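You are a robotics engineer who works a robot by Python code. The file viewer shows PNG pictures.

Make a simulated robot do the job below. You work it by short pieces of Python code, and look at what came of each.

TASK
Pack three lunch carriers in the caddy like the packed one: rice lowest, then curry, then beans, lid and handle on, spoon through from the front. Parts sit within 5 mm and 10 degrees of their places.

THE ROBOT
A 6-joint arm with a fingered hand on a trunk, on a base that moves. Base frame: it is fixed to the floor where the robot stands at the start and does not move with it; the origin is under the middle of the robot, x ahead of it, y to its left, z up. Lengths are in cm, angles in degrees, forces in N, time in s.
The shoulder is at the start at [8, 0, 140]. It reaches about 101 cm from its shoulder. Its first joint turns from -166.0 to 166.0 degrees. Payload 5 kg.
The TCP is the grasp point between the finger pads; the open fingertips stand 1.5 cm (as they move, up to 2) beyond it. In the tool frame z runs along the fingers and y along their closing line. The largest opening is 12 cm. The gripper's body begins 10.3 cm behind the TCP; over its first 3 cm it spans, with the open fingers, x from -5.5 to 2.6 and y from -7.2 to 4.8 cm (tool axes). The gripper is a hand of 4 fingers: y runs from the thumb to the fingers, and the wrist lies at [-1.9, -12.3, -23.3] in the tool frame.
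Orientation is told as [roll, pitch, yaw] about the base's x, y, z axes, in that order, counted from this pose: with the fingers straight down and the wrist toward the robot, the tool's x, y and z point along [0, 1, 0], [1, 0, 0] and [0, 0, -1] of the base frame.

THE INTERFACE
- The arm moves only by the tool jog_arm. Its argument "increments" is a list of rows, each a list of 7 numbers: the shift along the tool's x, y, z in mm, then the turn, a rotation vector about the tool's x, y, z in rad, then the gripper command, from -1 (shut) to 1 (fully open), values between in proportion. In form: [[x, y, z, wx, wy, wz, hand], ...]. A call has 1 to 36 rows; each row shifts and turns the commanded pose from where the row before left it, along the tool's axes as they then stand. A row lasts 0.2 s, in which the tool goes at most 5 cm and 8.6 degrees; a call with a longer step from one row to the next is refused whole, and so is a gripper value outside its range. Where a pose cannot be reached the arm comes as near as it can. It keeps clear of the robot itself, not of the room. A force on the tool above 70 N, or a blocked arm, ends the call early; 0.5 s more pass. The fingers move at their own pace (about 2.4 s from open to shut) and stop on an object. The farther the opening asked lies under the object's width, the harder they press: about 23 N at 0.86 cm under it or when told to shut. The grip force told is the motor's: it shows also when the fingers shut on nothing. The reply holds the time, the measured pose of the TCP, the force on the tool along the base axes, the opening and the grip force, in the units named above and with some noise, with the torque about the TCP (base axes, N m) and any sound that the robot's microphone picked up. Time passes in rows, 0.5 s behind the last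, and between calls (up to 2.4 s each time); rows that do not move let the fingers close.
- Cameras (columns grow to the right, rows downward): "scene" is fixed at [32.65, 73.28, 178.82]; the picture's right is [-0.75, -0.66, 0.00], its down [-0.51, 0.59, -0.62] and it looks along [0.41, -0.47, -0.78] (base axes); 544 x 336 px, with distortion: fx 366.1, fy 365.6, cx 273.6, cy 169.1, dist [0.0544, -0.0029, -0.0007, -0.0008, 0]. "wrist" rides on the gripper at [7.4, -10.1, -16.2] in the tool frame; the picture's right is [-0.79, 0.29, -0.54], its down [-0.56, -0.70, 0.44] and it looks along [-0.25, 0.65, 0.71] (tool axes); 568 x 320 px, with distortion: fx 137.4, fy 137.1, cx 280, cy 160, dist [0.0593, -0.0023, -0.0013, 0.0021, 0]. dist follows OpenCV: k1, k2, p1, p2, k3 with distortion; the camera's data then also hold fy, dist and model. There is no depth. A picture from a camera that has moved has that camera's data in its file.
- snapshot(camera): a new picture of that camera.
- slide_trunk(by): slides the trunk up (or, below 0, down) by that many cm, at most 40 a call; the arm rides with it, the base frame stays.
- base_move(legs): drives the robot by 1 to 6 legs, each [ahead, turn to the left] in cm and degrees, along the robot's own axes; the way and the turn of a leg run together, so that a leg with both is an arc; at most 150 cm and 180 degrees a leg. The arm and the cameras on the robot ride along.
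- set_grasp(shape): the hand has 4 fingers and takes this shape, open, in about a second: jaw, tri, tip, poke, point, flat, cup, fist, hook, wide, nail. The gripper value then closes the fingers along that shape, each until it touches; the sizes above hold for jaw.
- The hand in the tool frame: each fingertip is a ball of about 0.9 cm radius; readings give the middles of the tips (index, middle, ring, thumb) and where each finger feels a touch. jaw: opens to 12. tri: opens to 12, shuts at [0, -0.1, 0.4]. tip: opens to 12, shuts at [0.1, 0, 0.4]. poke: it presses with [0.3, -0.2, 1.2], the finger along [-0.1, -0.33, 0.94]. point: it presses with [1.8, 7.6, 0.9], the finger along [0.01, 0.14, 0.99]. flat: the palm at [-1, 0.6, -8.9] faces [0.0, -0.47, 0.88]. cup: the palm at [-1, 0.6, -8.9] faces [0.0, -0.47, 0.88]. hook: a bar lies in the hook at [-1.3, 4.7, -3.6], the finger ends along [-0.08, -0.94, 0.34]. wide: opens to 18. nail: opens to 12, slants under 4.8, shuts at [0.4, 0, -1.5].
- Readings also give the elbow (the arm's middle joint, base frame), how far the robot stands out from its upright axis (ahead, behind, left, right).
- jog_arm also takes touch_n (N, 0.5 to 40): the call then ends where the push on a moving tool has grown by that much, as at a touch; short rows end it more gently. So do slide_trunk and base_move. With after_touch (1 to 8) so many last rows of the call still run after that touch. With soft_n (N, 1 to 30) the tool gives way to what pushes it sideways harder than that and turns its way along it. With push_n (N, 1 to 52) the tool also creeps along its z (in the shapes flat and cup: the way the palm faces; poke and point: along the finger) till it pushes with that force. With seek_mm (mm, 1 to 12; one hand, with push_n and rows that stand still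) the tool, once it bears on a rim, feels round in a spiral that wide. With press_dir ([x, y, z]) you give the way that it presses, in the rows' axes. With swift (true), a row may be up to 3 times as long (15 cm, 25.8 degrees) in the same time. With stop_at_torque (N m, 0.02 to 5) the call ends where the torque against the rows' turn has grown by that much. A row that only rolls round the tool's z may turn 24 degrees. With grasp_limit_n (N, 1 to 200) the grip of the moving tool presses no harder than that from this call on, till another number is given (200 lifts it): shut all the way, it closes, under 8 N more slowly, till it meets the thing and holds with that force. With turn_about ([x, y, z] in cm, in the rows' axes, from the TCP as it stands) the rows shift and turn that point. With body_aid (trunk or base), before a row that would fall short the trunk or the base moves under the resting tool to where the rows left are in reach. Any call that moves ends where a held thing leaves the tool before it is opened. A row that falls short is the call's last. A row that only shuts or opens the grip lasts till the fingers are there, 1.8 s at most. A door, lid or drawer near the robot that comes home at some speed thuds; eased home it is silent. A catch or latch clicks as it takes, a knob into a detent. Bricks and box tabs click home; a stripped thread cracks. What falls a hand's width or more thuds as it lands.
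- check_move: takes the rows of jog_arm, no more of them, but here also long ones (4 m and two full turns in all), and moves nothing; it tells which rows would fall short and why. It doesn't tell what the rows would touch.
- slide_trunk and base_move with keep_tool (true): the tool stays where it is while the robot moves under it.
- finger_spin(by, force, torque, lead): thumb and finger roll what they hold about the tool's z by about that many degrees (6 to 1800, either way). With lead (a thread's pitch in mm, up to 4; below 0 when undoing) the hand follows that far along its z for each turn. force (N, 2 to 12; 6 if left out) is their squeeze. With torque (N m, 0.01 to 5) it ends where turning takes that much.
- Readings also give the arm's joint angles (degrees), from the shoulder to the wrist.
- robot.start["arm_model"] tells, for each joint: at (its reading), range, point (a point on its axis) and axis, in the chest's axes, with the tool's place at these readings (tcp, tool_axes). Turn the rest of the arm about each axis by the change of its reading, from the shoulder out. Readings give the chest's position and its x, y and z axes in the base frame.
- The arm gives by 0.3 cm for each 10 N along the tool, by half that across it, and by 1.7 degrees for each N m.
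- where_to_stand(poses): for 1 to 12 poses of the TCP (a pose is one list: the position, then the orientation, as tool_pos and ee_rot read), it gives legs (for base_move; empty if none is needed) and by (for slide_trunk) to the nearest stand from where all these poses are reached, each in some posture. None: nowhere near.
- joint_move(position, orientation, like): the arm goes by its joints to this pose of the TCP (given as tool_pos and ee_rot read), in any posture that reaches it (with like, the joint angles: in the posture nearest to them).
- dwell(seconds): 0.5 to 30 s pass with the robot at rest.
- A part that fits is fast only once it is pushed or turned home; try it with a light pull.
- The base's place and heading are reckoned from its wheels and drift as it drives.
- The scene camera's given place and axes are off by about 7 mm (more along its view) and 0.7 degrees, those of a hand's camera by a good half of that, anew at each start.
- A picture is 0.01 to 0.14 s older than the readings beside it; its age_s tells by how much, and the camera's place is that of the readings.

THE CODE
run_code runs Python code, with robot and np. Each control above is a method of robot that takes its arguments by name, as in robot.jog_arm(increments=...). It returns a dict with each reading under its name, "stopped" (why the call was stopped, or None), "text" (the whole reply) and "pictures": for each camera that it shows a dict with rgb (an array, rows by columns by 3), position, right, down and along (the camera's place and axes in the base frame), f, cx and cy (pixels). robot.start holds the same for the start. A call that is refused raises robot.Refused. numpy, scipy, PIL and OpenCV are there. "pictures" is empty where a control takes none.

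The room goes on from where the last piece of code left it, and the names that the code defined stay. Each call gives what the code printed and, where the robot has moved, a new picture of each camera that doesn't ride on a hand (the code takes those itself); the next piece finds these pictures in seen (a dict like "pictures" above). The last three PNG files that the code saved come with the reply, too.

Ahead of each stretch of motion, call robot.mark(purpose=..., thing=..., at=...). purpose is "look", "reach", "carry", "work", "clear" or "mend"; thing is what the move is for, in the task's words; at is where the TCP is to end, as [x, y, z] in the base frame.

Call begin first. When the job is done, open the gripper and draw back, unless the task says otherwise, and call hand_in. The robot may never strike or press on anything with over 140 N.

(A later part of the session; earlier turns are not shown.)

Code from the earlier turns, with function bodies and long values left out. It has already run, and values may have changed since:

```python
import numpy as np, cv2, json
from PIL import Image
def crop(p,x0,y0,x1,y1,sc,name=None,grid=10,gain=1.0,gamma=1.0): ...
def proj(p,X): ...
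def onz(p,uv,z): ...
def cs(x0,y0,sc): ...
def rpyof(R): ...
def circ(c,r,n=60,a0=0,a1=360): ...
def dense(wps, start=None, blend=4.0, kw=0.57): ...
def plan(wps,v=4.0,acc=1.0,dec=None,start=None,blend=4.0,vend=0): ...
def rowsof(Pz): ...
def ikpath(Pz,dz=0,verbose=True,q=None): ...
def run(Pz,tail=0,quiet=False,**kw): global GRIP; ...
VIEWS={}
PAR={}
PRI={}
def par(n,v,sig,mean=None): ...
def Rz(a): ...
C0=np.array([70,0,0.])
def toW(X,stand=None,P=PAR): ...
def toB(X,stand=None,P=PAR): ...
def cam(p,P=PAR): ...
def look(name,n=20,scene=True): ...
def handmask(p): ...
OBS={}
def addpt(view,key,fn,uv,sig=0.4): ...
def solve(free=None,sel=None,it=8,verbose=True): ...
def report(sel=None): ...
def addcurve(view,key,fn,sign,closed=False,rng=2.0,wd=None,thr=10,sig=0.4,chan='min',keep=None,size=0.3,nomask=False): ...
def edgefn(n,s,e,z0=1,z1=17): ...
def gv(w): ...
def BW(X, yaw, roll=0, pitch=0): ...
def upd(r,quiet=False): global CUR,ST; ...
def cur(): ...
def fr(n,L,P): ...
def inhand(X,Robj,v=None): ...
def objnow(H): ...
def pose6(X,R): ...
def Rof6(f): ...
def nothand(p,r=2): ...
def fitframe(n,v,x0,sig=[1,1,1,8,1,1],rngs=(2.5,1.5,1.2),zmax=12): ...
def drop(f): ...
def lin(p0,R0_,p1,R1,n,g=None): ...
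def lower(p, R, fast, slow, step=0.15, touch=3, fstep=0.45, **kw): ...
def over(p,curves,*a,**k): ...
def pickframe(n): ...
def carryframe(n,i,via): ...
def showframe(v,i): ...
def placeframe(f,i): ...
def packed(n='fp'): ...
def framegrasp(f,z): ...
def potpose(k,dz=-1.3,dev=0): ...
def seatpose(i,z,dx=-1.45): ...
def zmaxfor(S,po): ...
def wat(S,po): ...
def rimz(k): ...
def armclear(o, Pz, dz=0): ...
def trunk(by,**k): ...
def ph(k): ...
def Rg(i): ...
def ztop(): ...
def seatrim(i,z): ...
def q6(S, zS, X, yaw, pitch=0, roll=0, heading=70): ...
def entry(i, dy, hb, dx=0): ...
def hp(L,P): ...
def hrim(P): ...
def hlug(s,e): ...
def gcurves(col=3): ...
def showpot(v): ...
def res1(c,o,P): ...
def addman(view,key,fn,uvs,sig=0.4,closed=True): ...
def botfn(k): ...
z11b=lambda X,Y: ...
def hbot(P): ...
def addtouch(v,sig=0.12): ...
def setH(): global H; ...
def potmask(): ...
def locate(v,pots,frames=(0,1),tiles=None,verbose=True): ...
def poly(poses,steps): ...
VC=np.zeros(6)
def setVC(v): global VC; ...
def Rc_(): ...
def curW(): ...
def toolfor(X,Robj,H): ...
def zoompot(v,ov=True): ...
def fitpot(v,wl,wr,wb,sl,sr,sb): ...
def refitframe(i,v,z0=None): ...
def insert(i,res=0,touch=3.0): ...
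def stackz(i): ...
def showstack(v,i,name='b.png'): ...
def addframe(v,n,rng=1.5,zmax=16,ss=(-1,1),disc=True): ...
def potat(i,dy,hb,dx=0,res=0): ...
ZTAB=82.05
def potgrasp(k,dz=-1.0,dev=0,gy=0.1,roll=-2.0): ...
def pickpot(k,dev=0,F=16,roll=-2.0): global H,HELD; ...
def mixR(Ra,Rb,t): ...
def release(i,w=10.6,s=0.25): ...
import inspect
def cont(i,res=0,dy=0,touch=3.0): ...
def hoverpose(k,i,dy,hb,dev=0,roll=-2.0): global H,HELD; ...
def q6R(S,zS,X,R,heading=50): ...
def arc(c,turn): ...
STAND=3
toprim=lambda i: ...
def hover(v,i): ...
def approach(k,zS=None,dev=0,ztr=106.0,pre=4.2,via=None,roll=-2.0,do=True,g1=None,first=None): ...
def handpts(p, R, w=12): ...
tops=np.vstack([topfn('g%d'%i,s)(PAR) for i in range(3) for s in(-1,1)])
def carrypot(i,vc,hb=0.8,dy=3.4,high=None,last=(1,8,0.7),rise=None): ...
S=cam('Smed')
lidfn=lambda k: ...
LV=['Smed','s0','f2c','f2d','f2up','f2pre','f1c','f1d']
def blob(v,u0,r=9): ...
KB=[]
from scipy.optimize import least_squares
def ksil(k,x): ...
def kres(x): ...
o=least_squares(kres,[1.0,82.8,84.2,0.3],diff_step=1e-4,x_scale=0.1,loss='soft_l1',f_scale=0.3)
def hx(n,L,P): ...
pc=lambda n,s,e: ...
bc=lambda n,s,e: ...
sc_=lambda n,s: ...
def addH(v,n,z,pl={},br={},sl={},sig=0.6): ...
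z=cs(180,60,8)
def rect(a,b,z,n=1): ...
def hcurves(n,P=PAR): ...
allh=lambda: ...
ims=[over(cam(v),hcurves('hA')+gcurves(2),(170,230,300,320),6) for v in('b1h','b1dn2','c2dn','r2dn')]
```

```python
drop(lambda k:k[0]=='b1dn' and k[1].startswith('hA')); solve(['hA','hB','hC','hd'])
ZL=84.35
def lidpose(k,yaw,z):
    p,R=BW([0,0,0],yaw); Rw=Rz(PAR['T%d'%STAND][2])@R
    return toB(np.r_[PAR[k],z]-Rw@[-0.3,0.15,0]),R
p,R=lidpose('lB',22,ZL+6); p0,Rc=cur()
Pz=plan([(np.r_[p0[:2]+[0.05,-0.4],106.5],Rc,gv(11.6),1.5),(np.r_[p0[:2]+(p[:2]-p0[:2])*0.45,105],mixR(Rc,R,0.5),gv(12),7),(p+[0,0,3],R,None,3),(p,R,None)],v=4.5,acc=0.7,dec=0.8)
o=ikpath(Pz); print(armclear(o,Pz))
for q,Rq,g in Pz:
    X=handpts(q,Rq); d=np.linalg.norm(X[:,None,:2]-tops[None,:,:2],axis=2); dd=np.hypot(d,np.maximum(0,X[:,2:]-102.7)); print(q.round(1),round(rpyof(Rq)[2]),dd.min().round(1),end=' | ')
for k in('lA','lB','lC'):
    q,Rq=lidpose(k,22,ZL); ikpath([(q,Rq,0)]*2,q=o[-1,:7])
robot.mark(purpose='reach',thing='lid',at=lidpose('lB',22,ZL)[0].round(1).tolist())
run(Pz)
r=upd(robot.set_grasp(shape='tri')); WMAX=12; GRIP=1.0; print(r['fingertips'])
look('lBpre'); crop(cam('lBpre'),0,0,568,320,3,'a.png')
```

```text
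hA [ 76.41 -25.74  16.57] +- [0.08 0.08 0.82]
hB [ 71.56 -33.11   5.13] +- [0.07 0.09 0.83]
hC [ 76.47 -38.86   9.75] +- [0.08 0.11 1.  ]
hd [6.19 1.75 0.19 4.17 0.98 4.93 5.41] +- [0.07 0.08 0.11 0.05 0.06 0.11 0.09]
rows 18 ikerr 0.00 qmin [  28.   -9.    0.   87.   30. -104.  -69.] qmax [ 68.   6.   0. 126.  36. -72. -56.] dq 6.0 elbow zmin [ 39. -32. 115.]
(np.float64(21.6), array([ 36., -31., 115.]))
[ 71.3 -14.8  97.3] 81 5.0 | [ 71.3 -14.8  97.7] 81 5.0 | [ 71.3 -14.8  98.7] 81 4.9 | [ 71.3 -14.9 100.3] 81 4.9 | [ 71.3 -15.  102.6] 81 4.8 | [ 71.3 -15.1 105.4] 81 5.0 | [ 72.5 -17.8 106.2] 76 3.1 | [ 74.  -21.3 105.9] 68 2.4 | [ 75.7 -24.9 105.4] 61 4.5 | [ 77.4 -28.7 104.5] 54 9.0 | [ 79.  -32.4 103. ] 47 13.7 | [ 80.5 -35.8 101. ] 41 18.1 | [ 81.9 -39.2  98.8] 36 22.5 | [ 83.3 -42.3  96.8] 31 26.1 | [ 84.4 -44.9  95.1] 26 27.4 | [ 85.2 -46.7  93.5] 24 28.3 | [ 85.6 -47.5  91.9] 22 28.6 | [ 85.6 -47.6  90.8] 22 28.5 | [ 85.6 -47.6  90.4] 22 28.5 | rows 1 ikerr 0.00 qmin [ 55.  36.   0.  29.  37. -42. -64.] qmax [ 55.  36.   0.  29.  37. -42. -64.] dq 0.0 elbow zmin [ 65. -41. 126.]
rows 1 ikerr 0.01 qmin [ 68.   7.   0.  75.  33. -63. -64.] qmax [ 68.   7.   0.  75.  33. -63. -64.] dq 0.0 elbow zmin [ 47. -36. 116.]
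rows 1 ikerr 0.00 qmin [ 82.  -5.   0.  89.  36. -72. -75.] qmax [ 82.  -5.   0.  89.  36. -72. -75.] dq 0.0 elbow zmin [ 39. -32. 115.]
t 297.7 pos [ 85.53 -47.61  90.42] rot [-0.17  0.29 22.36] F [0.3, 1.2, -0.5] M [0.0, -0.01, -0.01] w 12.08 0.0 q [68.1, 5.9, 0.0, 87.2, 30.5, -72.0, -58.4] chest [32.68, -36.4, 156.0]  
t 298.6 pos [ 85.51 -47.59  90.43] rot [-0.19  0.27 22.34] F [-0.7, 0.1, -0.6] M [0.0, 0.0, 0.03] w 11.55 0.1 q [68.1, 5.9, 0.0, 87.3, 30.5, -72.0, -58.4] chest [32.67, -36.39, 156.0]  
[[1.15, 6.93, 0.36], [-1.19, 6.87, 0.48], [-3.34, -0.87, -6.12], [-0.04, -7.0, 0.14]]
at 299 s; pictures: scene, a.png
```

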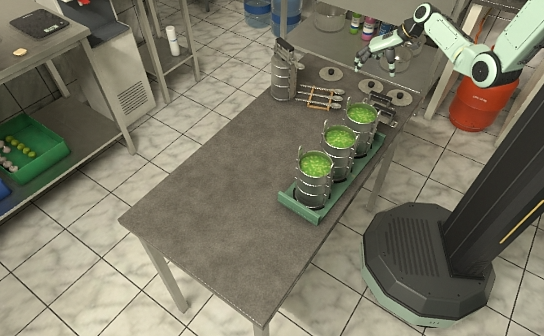

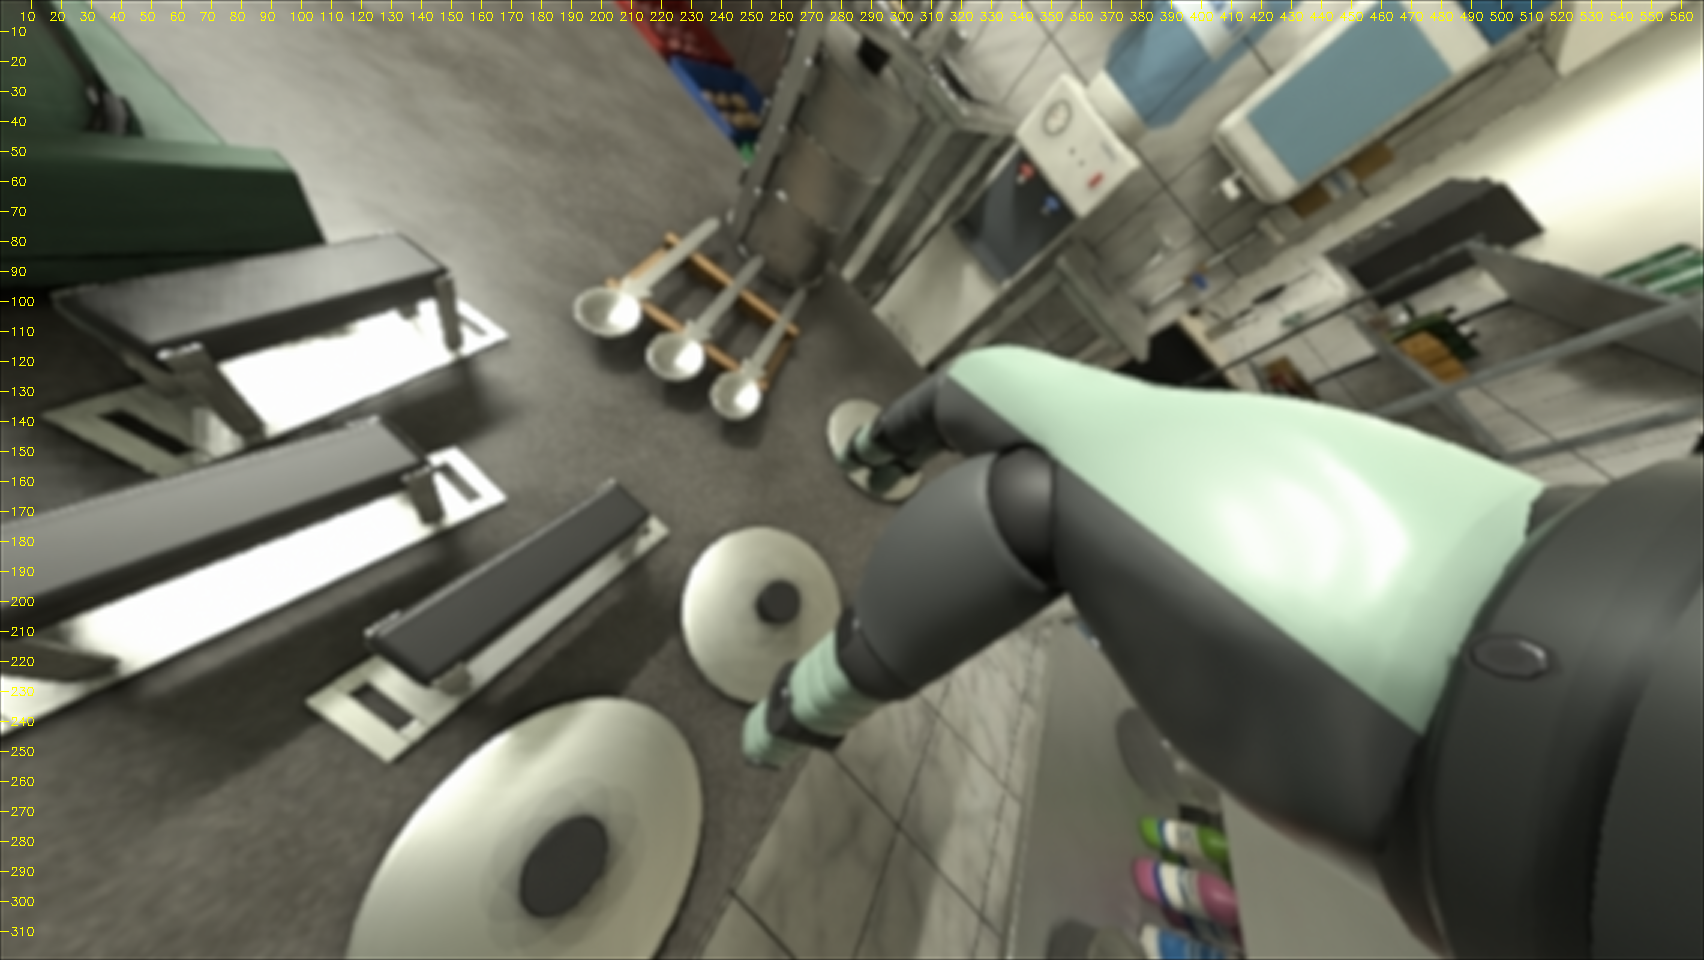

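```python
v='lBpre'; VIEWS[v]['mask']=handmask(None)
knob=lambda k,z=84.4:(lambda P: circ([*P[k],P['kn'][1]],P['kn'][0],32))
par('kn',[1.15,84.4],[.2,.2])
over(cam(v),allh()+[lidfn(k)(PAR) for k in('lA','lB','lC')]+[knob(k)(PAR) for k in('lB','lC')],(0,60,300,320),6,'a.png')
crop(cam(v),180,0,320,150,9,'b.png',gamma=0.8)
```

```text
at 299 s; pictures: a.png, b.png
```

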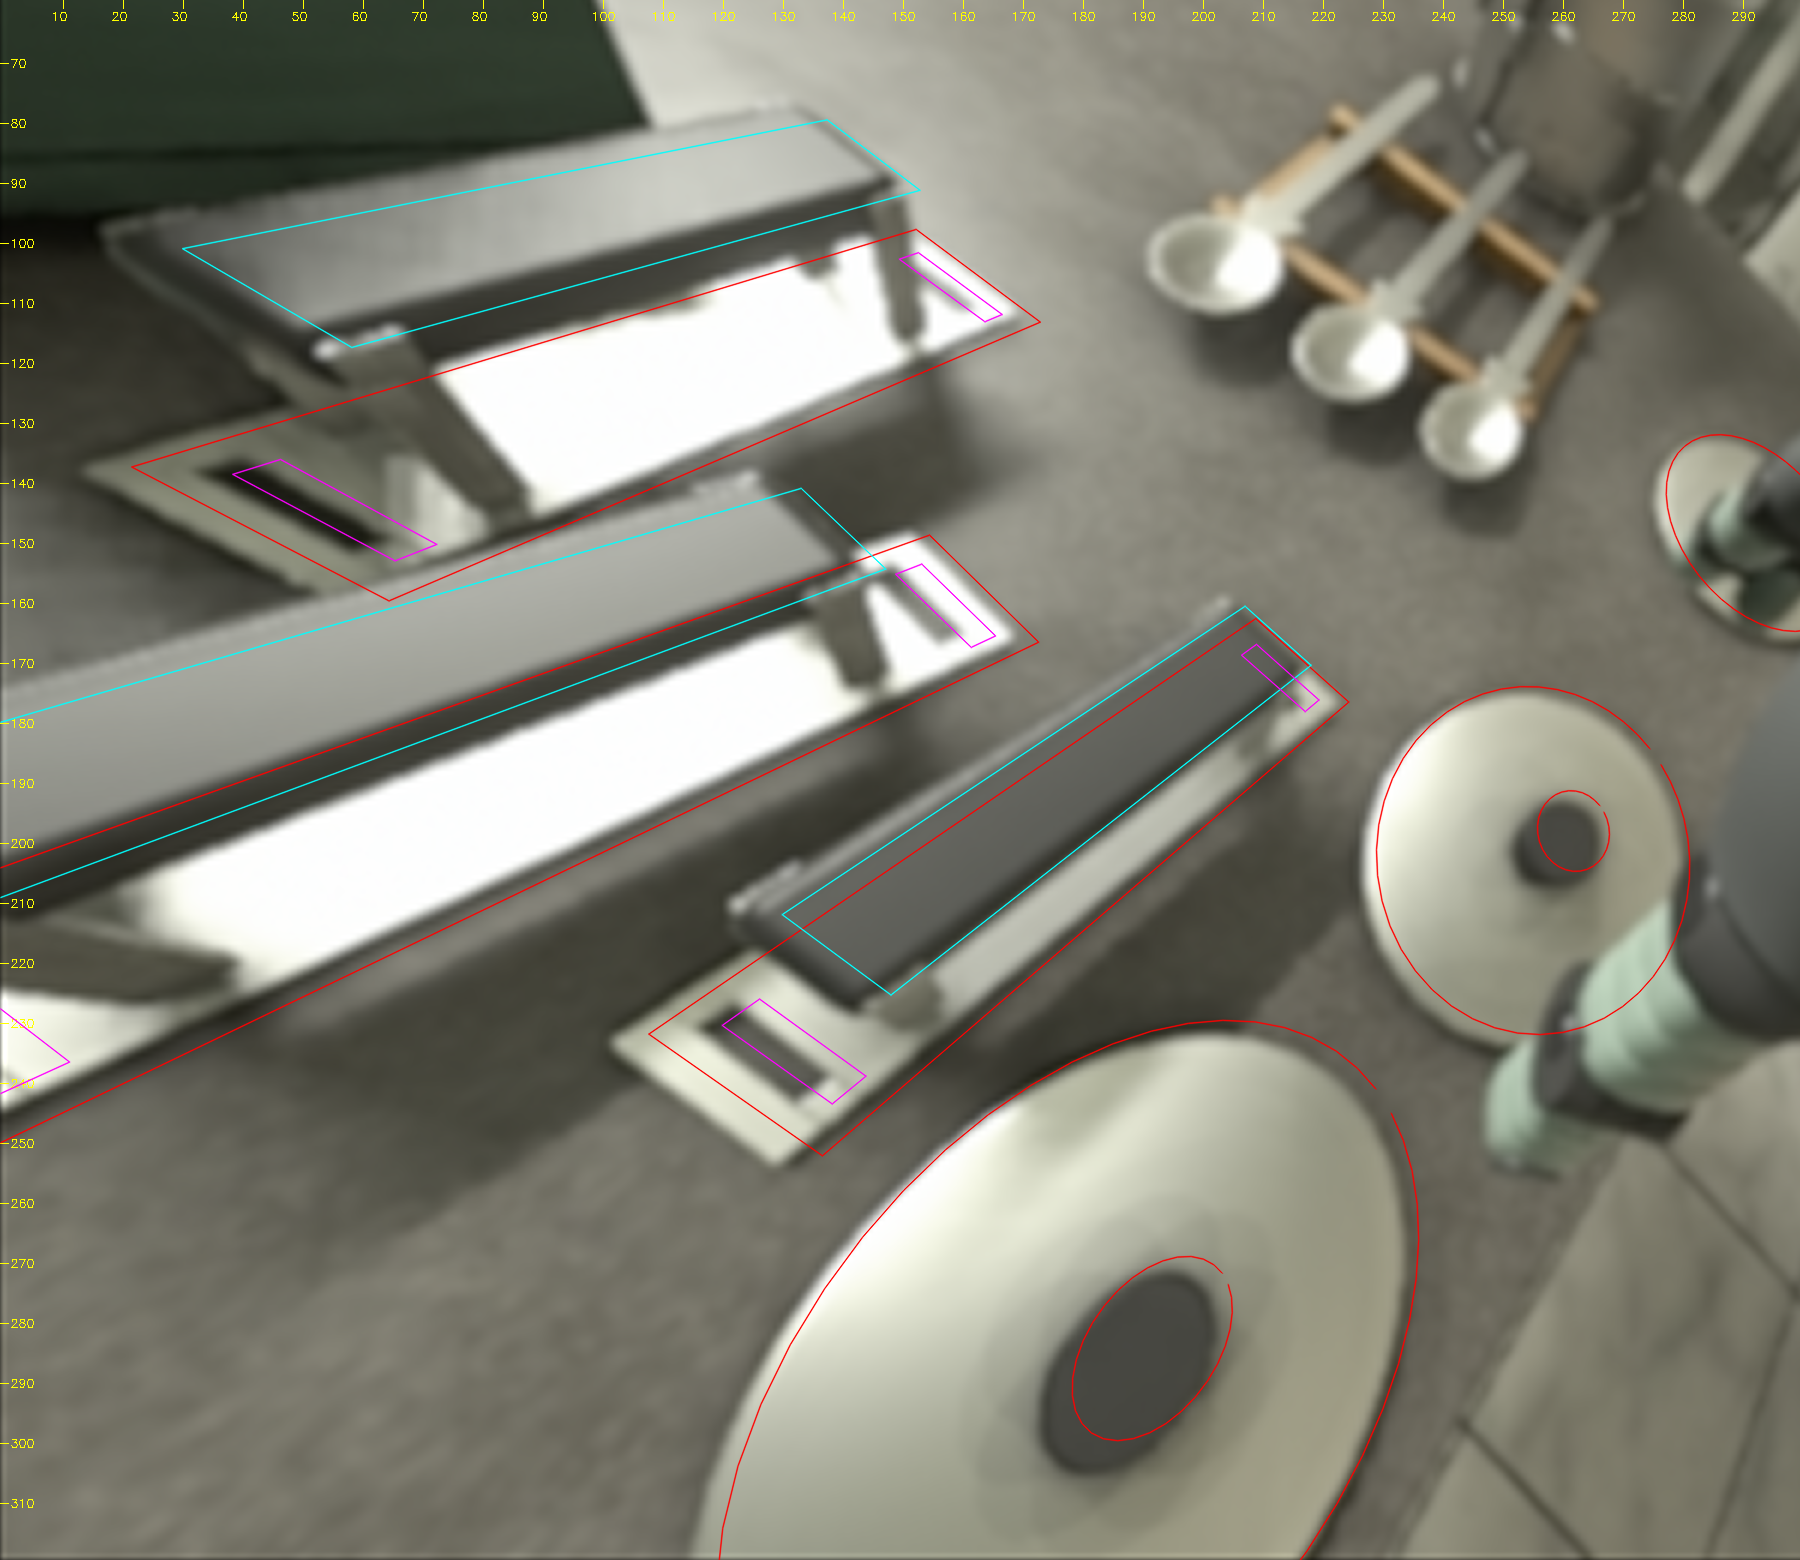

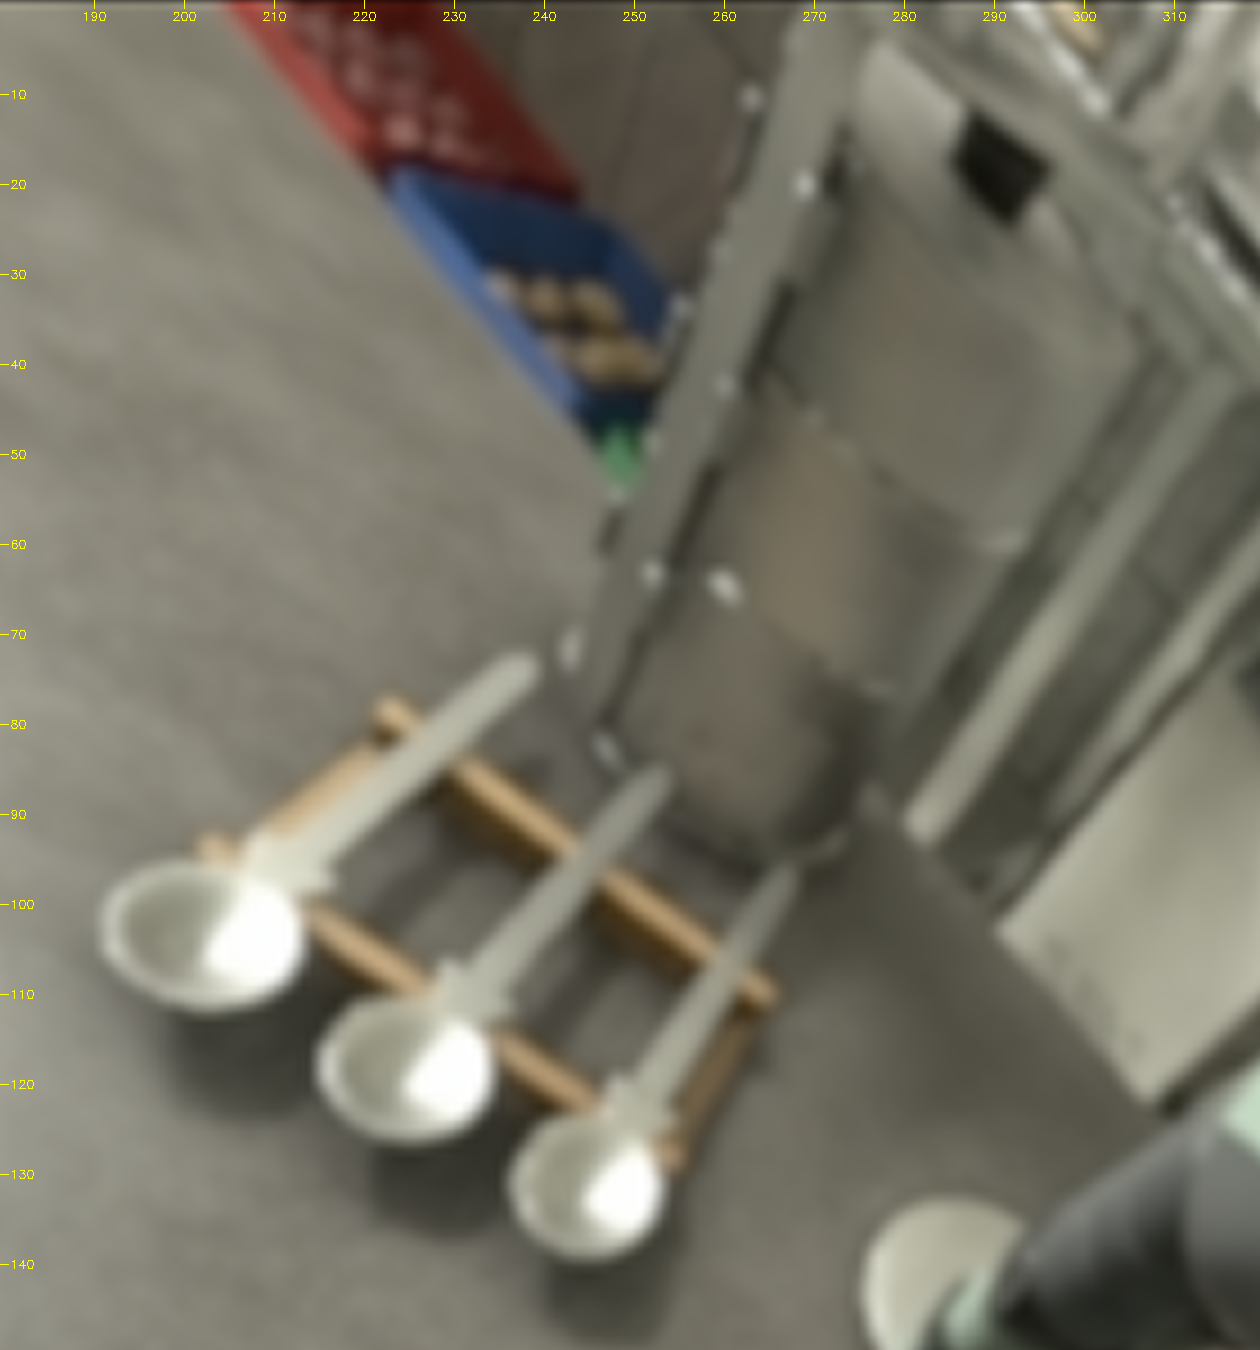

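```python
z=cs(0,60,6); v='lBpre'
addH(v,'hA',z,{(-1,1):(82,470),(1,-1):(1018,318)},{(-1,-1):(300,328),(1,1):(792,104),(1,-1):(895,182)},{-1:(285,505)},sig=1.0)
addH(v,'hB',z,{(1,1):(912,533),(1,-1):(1015,637)},{(1,1):(757,490),(1,-1):(850,562)},{1:(917,606)},sig=1.0)
addH(v,'hC',z,{(-1,1):(608,1045),(-1,-1):(778,1167),(1,-1):(1337,706)},{(-1,1):(745,918),(-1,-1):(860,1000),(1,1):(1228,610),(1,-1):(1298,672)},{-1:(762,1058)},sig=1.0)
z=cs(180,235,10); addH('b1dn','hA',z,{(-1,1):(228,483),(-1,-1):(183,757),(1,1):(843,314)},{(-1,-1):(392,757),(1,-1):(880,567)},{-1:(269,597)})
print(PRI['v_'+v],PRI['T3'],PRI['dS'],PRI['dW'], len(OBS))
import copy; PAR0=copy.deepcopy(PAR)
solve(['T3','v_'+v],lambda k:k[0]==v)
for rng in(2,1.3):
    for k in('lA','lB','lC'): addcurve(v,k,lidfn(k),0,True,rng=rng,chan='r',thr=12,sig=0.6)
    solve(['T3','v_'+v,'hA','hB','hC','hd'],lambda k:k[0]==v or k[1][0]=='h' and k[1][1] in 'ABC',verbose=rng==1.3)
report(lambda k:k[0]==v and k[1][0]=='l')
print(PAR0['T3'],C0)
for X in([70,13,98],[70,-13,98],[85,-46,83]): print(X, toW(X)-toW(X,3,PAR0))
```

```text
(array([0., 0., 0., 0., 0., 0.]), array([0.05, 0.05, 0.05, 0.1 , 0.1 , 0.1 ])) (array([-0.33,  0.42, -0.76]), array([1. , 1. , 1.5])) (array([0., 0., 0., 0., 0., 0.]), array([0.5, 0.5, 0.9, 0.5, 0.5, 0.5])) (array([0., 0., 0., 0., 0., 0.]), array([0.3, 0.3, 0.3, 0.4, 0.4, 0.4])) 408
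T3 [-0.62  1.14 -0.14] +- [0.14 0.07 0.19]
v_lBpre [-0.    0.   -0.01 -0.01 -0.02  0.  ] +- [0.05 0.05 0.04 0.09 0.09 0.1 ]
T3 [-0.52  1.44 -0.11] +- [0.1  0.05 0.12]
v_lBpre [-0.05 -0.04  0.06 -0.06 -0.06  0.11] +- [0.04 0.04 0.04 0.09 0.09 0.09]
hA [ 76.37 -25.67  16.79] +- [0.04 0.04 0.31]
hB [ 71.56 -32.97   5.65] +- [0.04 0.05 0.6 ]
hC [ 76.52 -38.73   9.01] +- [0.03 0.04 0.44]
hd [6.22 1.67 0.28 4.13 1.02 5.09 5.39] +- [0.03 0.03 0.07 0.03 0.03 0.06 0.04]
('lBpre', 'lA') 15 med 0.25 rms 0.41 
('lBpre', 'lB') 32 med 0.11 rms 0.20 
('lBpre', 'lC') 30 med 0.18 rms 0.27 
[-1.02  1.33 -0.05] [70.  0.  0.]
[70, 13, 98] [0.51 0.11 0.  ]
[70, -13, 98] [0.48 0.11 0.  ]
[85, -46, 83] [0.45 0.09 0.  ]
at 299 s; pictures: none, as the robot has not moved
```

```python
import time
PAR['T3'][:]=[-0.8,1.38,-0.08]
par('zr',[15.1],[.2])
toprim=lambda i:(lambda P: fr('g%d'%i,circ([0,0,P['zr'][0]],P['pz'][3],48),P))
for i in range(3):
    addcurve('lBpre_s','g%dtop'%i,toprim(i),1,True,rng=1.5,size=.2,sig=0.4)
print(PRI['g0'],PRI['g1'],PRI['g2'])
from collections import Counter
print(Counter(k[0] for k in OBS))
t=time.time(); ks=solve(None,None,it=4,verbose=['dS','dW','T0','T1','T2','T3','g0','g1','g2','zs','zr','pz','ld','hd','lA','lB','lC','hA','v_lBpre','v_st3','v_b1dn','v_b1h']); print(time.time()-t)
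print({k:PAR0[k] for k in('dS','dW','T0','T1','T2','T3','g0','g1','g2','zs','pz')})
report(lambda k:k[0] in('lBpre','lBpre_s','st3','b1h','b1dn') and OBS[k][0]!='p' or k[0]=='b1dn')
```

```text
(array([69.03, 13.95,  3.99]), array([0.2, 0.2, 1. ])) (array([69.7 ,  0.56,  3.75]), array([0.3, 0.3, 4. ])) (array([ 70.74, -12.97,   3.72]), array([0.3, 0.3, 4. ]))
Counter({'S0': 60, 's0': 47, 'f0pre': 30, 'W0': 29, 'lBpre': 22, 'Smed': 19, 'f2up': 17, 'r3pre': 11, 'f0g': 10, 'f2up_s': 10, 'f0c': 9, 'r3in': 9, 'f1c': 8, 's1': 8, 'r1h': 8, 'c3pre': 7, 'c3h': 7, 'b2h': 7, 'f2c': 6, 'r3h': 6, 'b2pre': 6, 'b3h': 6, 'st3': 6, 'c2h': 6, 'b1dn': 6, 'f1pre': 5, 'c1pre': 5, 'c1h': 5, 'r2h': 5, 'f2pre': 4, 's2': 4, 'b1h': 4, 'r1pre': 3, 'f1d': 3, 'lBpre_s': 3, 'c3h_s': 2, 'b3pre': 2, 'r2pre': 2, 'c2pre': 2, 'f2d': 2, 'f2pre_s': 1, 'r3g': 1, 'b1pre': 1})
T0 [-0.26  0.44  0.45] +- [0.06 0.06 0.1 ]
T1 [-0.18  0.2  -0.76] +- [0.08 0.08 0.1 ]
T2 [-0.14  0.39 -0.69] +- [0.08 0.08 0.1 ]
T3 [-0.74  1.15  0.03] +- [0.07 0.08 0.1 ]
dS [-0.36 -0.61  0.75 -0.77 -0.05  0.25] +- [0.15 0.11 0.12 0.02 0.06 0.08]
dW [ 0.35  0.04  0.62  0.33  0.19 -0.01] +- [0.06 0.05 0.07 0.03 0.03 0.03]
g0 [69.24 13.91  6.04] +- [0.08 0.07 0.48]
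g1 [70.12  0.38  4.29] +- [0.07 0.07 0.14]
g2 [ 70.86 -13.25   4.09] +- [0.07 0.07 0.24]
hA [ 76.46 -25.73  16.95] +- [0.09 0.09 0.32]
hd [6.24 1.68 0.24 4.14 1.02 5.07 5.41] +- [0.03 0.03 0.1  0.03 0.03 0.1  0.04]
lA [102.41 -42.85] +- [0.1  0.11]
lB [ 84.99 -46.66] +- [0.1 0.1]
lC [ 72.59 -48.09] +- [0.1  0.09]
ld [82.66  5.08] +- [0.09 0.01]
pz [88.27 86.93 86.32  4.89] +- [0.09 0.09 0.09 0.  ]
v_b1dn [ 0.06  0.06  0.01  0.06 -0.08  0.06] +- [0.04 0.04 0.05 0.09 0.09 0.1 ]
v_b1h [-0.11 -0.01 -0.05 -0.03  0.07 -0.06] +- [0.03 0.03 0.04 0.09 0.1  0.08]
v_lBpre [ 0.06  0.    0.03 -0.04 -0.09  0.06] +- [0.04 0.04 0.04 0.09 0.09 0.08]
v_st3 [-0.08  0.06 -0.01 -0.1  -0.04 -0.04] +- [0.03 0.03 0.04 0.04 0.04 0.06]
zr [15.23] +- [0.03]
zs [83.56] +- [0.09]
16.306758642196655
{'dS': array([-0.31, -0.49,  0.81, -0.78, -0.06,  0.28]), 'dW': array([ 0.29,  0.15,  0.62,  0.31,  0.19, -0.  ]), 'T0': array([-0.26,  0.45,  0.44]), 'T1': array([-0.32,  0.28, -0.77]), 'T2': array([-0.33,  0.42, -0.76]), 'T3': array([-1.02,  1.33, -0.05]), 'g0': array([69.13, 13.83,  5.25]), 'g1': array([69.96,  0.38,  4.32]), 'g2': array([ 70.7 , -13.13,   3.99]), 'zs': array([83.57]), 'pz': array([88.18, 86.85, 86.24,  4.89])}
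('st3', 'b1') 25 med 0.23 rms 0.39 
('st3', 'c2') 9 med 0.16 rms 0.20 
('st3', 'g0rim3') 30 med 0.14 rms 0.22 
('st3', 'g1rim3') 36 med 0.45 rms 0.54 
('st3', 'g2disc') 3 med 0.33 rms 0.48 
('st3', 'tiles') 98 med 0.16 rms 0.34 
('b1h', 'g0rim3') 35 med 0.31 rms 0.38 
('b1h', 'g1rim3') 21 med 0.40 rms 0.40 
('b1h', 'g2rim2') 15 med 0.29 rms 0.56 
('b1h', 'g2e-1-1') 8 med 0.10 rms 0.27 
('b1dn', 'hAp-11') 2 med 0.52 rms 0.61 [ 0.8 -0.2]
('b1dn', 'hAp-1-1') 2 med 0.50 rms 0.58 [0.8 0.2]
('b1dn', 'hAp11') 2 med 0.58 rms 0.58 [0.6 0.6]
('b1dn', 'hAb-1-1') 2 med 1.90 rms 1.90 [ 1.9 -1.9]
('b1dn', 'hAb1-1') 2 med 0.28 rms 0.35 [-0.1 -0.5]
('b1dn', 'hAs-1') 2 med 0.03 rms 0.04 [ 0. -0.]
('lBpre', 'lA') 15 med 0.07 rms 0.24 
('lBpre', 'lB') 32 med 0.07 rms 0.13 
('lBpre', 'lC') 30 med 0.14 rms 0.23 
('lBpre_s', 'g0top') 38 med 0.15 rms 0.37 
('lBpre_s', 'g1top') 37 med 0.34 rms 0.52 
('lBpre_s', 'g2top') 38 med 0.51 rms 0.62
at 299 s; pictures: none, as the robot has not moved
```

```python
v='lBpre'
def blob(v,u0,r=9):
    p=cam(v); g=p['rgb'].astype(float)[...,0]; from scipy.ndimage import map_coordinates as mc
    out=[]
    for a in np.radians(np.arange(0,360,15)):
        t=np.arange(0,r,0.05); q=np.array(u0)+t[:,None]*[np.cos(a),np.sin(a)]; pr=mc(g,q[:,::-1].T,order=3,mode='nearest')
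        d=np.gradient(pr); j=np.argmax(d); out.append(q[j])
    return np.array(out)
KB=[(vv,k,blob(vv,proj(cam(vv),np.r_[PAR[k],83.5])[0],r)) for vv,k,r in(('lBpre','lB',12),('lBpre','lC',24),('f2pre','lA',11),('f2c','lC',9),('f1c','lC',9),('Smed','lA',5),('Smed','lC',5))]
o=least_squares(kres,[1.1,82.8,84.3,0.1],diff_step=1e-4,x_scale=0.1,loss='soft_l1',f_scale=0.3); print(o.x,np.median(np.abs(o.fun)))
PAR['kn'][:]=o.x[0],o.x[2]
over(cam(v),allh()+[lidfn(k)(PAR) for k in('lA','lB','lC')]+sum([[(c,1) for c in np.split(ksil(k,o.x),4)[::3]] for k in('lB','lC')],[]),(0,60,300,320),6,'a.png')
over(cam('lBpre_s'),gcurves()+[toprim(i)(PAR) for i in range(3)],(285,85,395,215),10,'b.png')
```

```text
[ 1.2  83.03 84.32  0.  ] 0.21053601859017168
at 299 s; pictures: a.png, b.png
```

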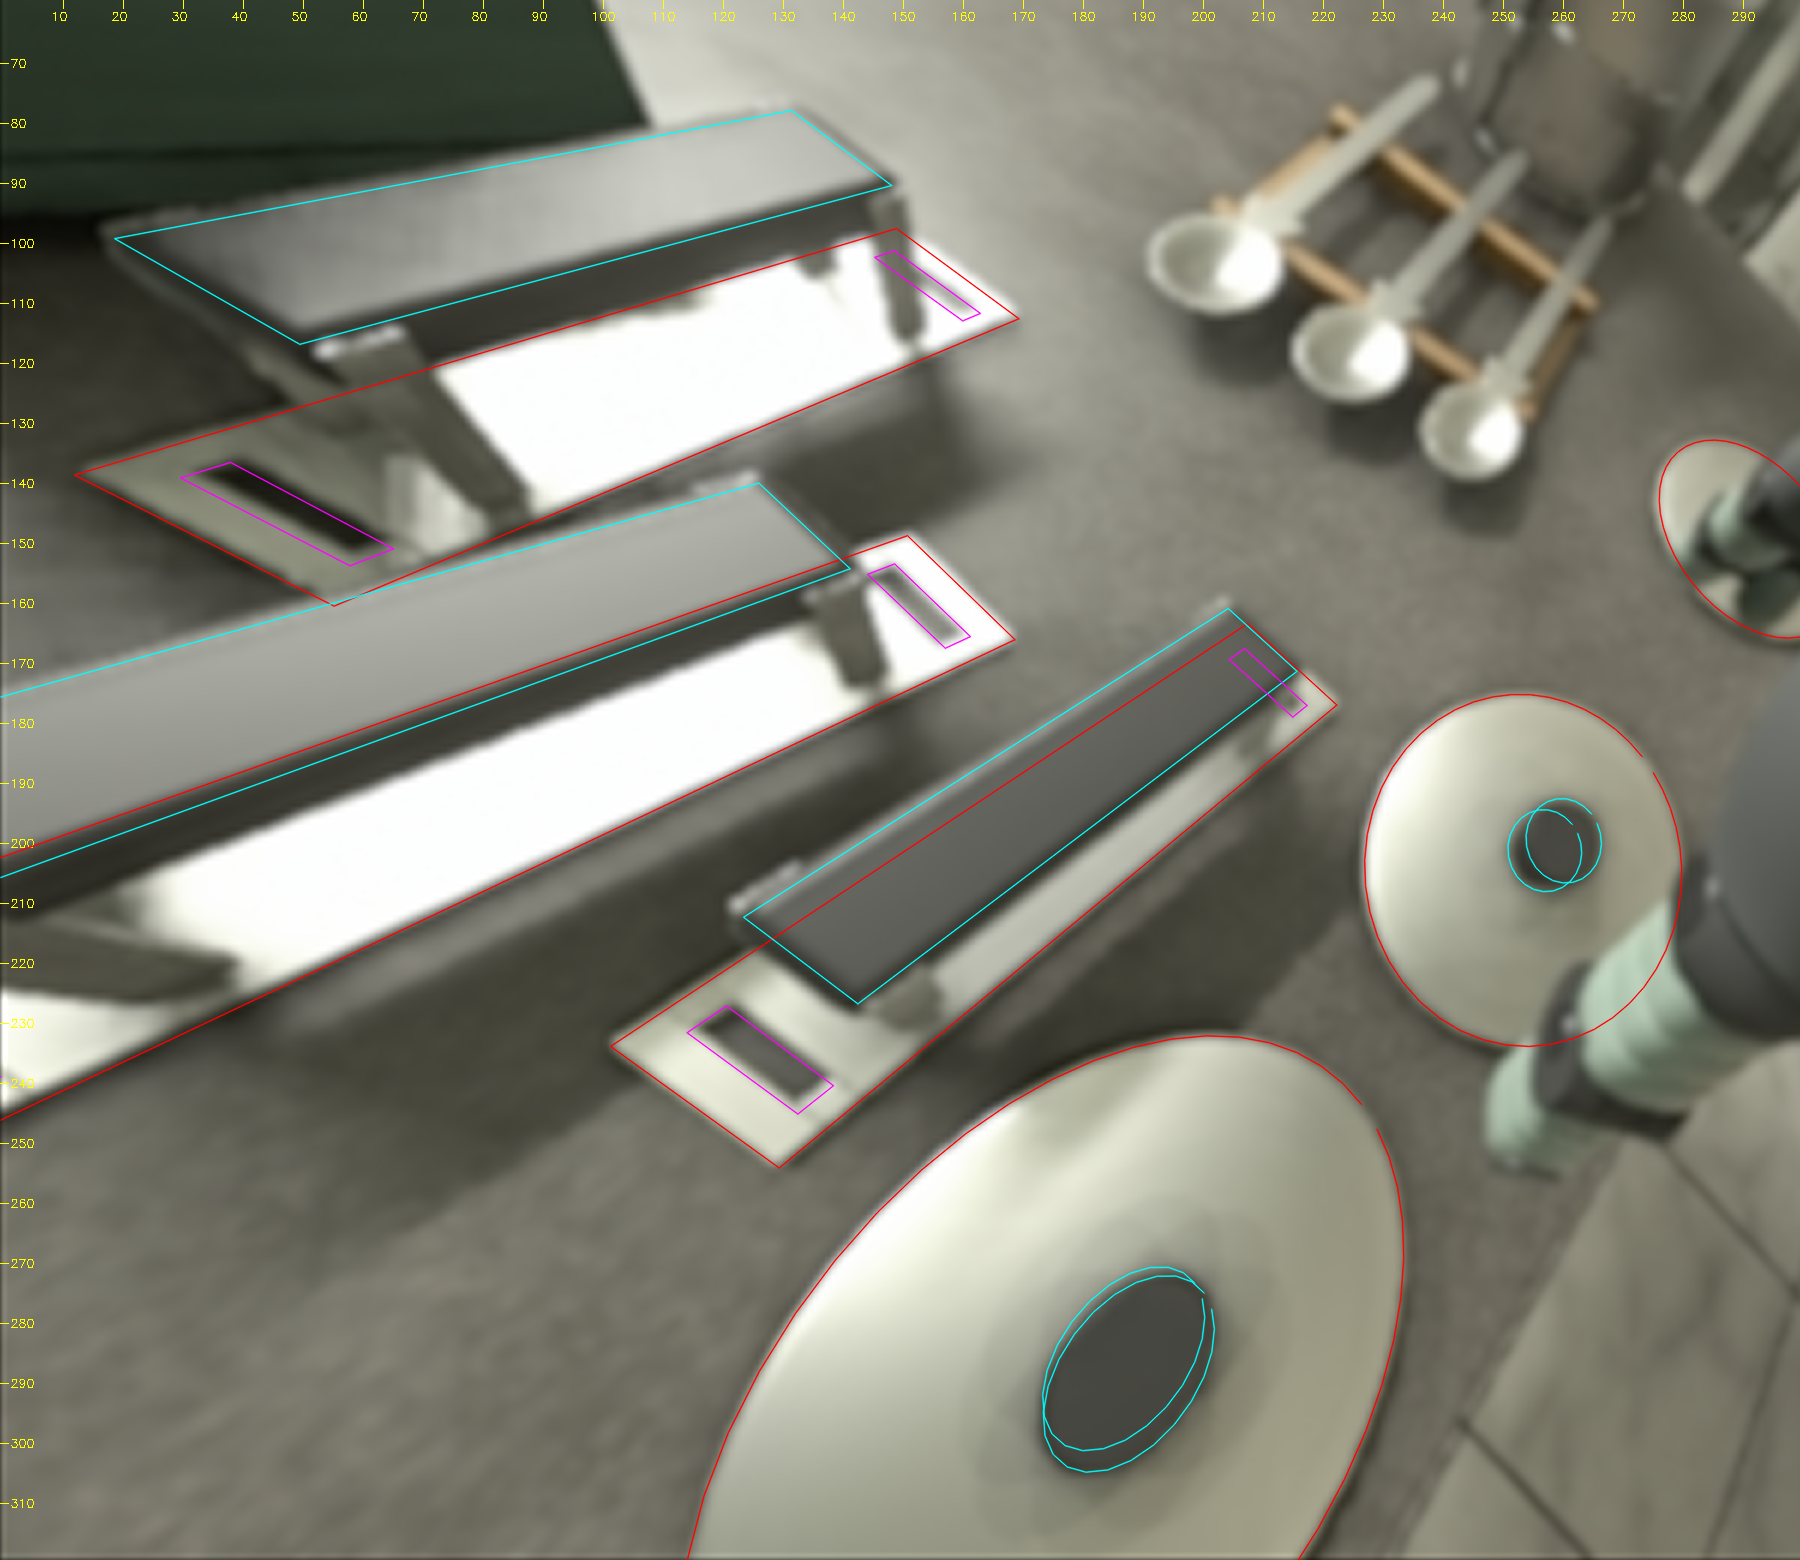

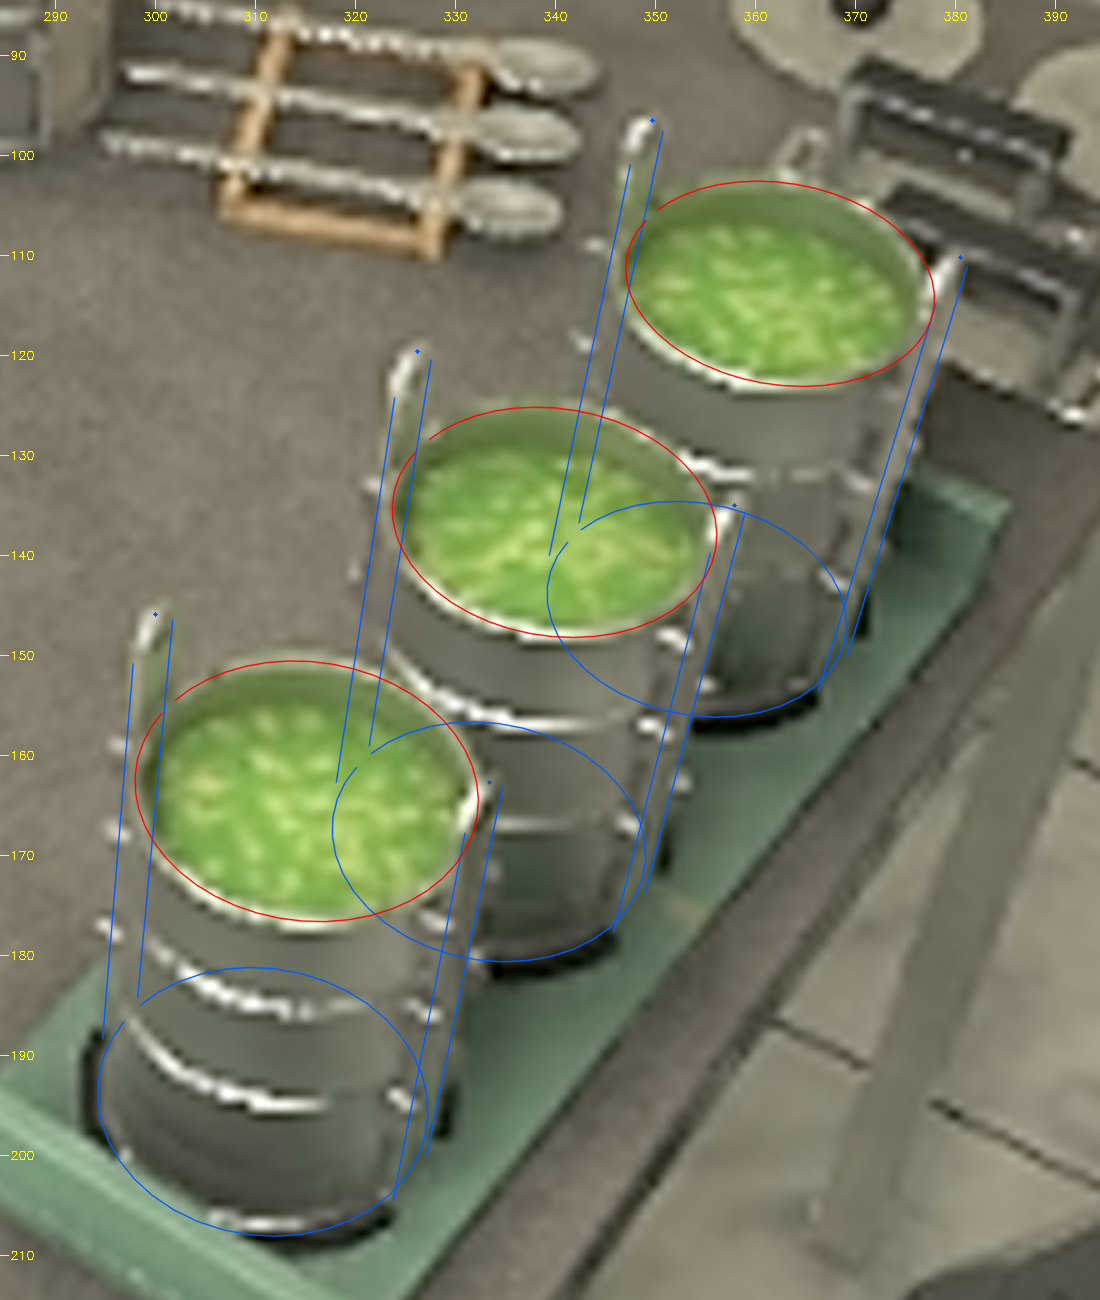

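```python
def lidpose(k,yaw,z):
    p,R=BW([0,0,0],yaw); Rw=Rz(PAR['T%d'%STAND][2])@R
    return toB(np.r_[PAR[k],z]-Rw@[0,0.1,0]),R
setVC('lBpre'); p,R=lidpose('lB',22,84.9); p=p-VC[:3]; p0,Rc=cur()
Pz=plan([(p+[0,0,2],R,gv(3.5),1),(p,R,gv(3.5))],v=0.6,acc=0.5,vend=0.2); Pz=[Pz[0]]+[(a,b,gv(3.5)) for a,b,c in Pz[1:]]
Pz+=[(p-[0,0,0.12*j],R,gv(3.5)) for j in range(1,9)]; ikpath(Pz)
r=run(Pz,touch_n=2.0); print(r['fingertips'],cur()[0],curW()[0]); look('lBt')
over(cam('lBt'),[lidfn('lB')(PAR),knob('lB')(PAR)],(220,130,340,240),8,'a.png')
```

```text
rows 19 ikerr 0.01 qmin [ 68.   6.   0.  74.  31. -72. -65.] qmax [ 68.   8.   0.  87.  34. -62. -58.] dq 1.0 elbow zmin [ 46. -36. 116.]
t 302.8 pos [ 85.63 -47.86  84.27] rot [ 0.06 -0.06 21.85] F [-0.5, 0.3, 1.2] M [-0.03, 0.01, 0.01] w 3.54 0.1 q [68.4, 7.6, 0.0, 74.5, 33.3, -62.6, -64.6] chest [32.68, -36.39, 156.0] STOP stopped in row 18: the force on the tool changed by as much as was asked; the commanded pose now lies on the row's line, as far along as the tool got
    {'stopped in row 18': "the force on the tool changed by as much as was asked; the commanded pose now lies on the row's line, as far along as the tool got"}
[[1.11, 2.62, 0.39], [-1.21, 2.62, 0.47], [-3.27, -0.87, -6.58], [-0.01, -2.79, 0.25]] [ 85.63 -47.86  84.27] [ 84.98 -46.7   84.3 ]
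at 303 s; pictures: scene, a.png
```

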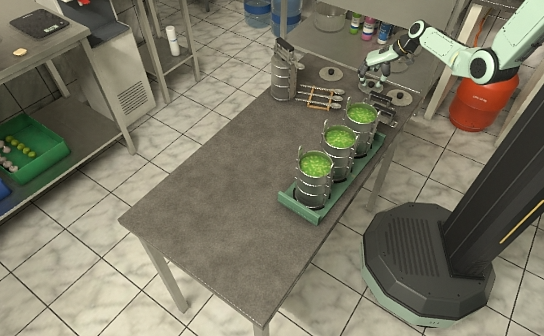

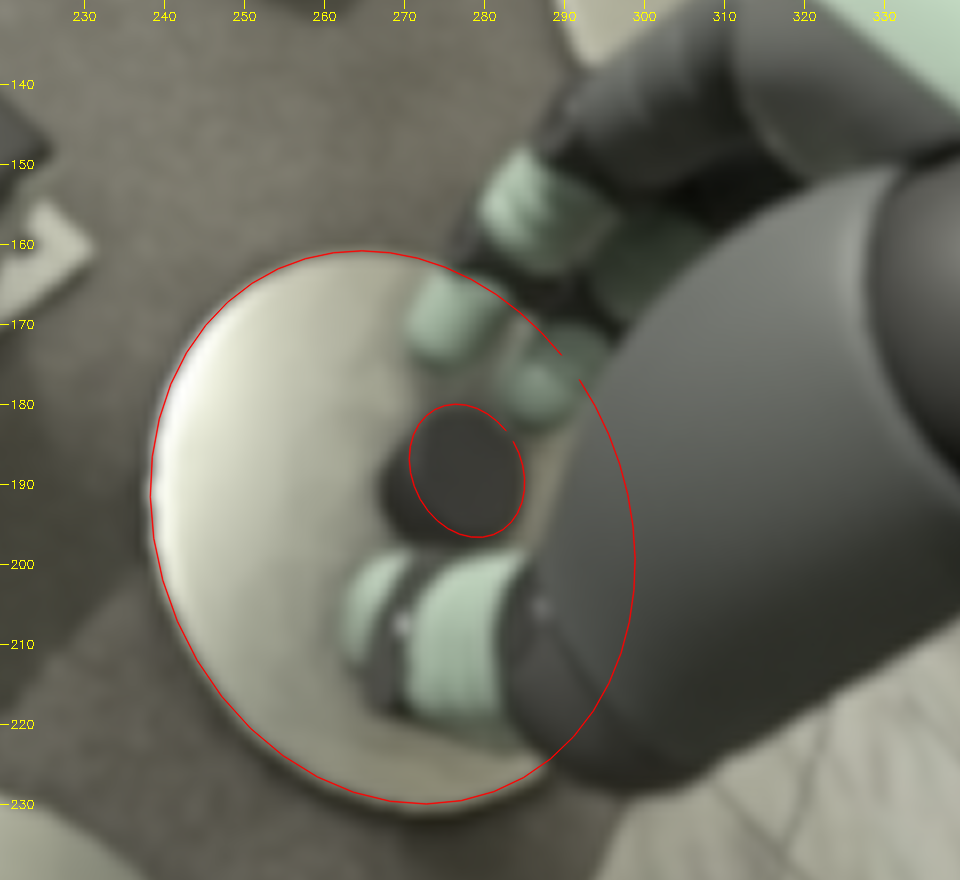

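```python
p0,Rc=cur()
r=run([(p0,Rc,GRIP),(p0+[0,0,0.06],Rc,gv(0.6)),(p0+[0,0,0.06],Rc,gv(0.6)),(p0+[0,0,0.06],Rc,gv(0.6))],grasp_limit_n=12); print(r['fingertips'],cur()[0])
look('lBg'); PAR['v_lBg'][:]=VC
over(cam('lBg'),[lidfn('lB')(PAR),knob('lB')(PAR)],(220,130,340,240),8,'a.png')
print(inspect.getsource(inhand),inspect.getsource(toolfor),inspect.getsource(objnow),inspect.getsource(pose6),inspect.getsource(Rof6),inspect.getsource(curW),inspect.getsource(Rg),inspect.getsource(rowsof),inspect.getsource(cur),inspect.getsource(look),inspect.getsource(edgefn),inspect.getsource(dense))
```

```text
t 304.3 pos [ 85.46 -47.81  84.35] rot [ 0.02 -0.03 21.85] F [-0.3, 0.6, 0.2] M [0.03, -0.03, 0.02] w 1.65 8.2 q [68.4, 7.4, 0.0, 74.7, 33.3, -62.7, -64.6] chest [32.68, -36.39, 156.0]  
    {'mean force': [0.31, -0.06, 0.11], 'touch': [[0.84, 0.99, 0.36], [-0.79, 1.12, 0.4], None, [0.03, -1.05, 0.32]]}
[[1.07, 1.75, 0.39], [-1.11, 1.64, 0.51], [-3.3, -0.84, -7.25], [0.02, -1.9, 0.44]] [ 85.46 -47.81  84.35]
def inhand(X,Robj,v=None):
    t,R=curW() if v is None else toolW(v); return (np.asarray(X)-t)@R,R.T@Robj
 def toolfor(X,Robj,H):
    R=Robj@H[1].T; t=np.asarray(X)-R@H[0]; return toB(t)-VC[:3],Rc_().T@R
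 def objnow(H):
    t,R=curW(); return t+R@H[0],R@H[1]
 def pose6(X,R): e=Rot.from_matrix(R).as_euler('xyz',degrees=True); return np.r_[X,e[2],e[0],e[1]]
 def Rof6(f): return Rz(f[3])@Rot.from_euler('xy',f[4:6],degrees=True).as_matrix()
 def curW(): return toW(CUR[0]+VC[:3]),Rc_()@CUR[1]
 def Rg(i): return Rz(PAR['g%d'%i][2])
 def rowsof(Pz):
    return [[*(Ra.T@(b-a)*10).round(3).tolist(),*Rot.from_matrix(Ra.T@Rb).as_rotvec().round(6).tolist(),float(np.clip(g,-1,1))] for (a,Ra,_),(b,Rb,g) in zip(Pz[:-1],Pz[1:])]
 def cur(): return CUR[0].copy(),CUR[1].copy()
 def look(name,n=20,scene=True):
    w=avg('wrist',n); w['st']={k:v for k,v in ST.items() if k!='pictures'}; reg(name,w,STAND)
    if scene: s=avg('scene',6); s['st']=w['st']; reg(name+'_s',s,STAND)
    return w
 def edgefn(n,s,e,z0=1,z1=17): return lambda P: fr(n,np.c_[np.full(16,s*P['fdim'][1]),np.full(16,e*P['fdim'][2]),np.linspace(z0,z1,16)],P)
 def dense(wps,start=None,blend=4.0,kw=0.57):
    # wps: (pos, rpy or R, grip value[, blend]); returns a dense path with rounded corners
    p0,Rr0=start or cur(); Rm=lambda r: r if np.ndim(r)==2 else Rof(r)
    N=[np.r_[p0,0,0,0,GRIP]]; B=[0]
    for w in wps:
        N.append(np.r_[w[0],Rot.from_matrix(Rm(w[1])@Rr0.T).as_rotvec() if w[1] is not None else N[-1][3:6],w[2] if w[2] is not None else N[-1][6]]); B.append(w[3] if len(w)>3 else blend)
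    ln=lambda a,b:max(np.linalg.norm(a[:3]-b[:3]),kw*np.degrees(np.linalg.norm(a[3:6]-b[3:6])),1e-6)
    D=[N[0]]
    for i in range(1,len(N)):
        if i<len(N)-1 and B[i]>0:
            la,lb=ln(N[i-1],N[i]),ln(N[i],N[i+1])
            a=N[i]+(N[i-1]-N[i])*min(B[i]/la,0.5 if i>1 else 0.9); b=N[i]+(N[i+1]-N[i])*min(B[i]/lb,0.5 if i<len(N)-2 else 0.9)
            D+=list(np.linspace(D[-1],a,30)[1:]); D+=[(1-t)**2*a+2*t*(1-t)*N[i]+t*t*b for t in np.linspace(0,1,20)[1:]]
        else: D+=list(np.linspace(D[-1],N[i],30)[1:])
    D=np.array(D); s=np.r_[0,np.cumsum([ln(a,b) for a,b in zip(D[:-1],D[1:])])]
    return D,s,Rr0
at 304 s; pictures: scene, a.png
```

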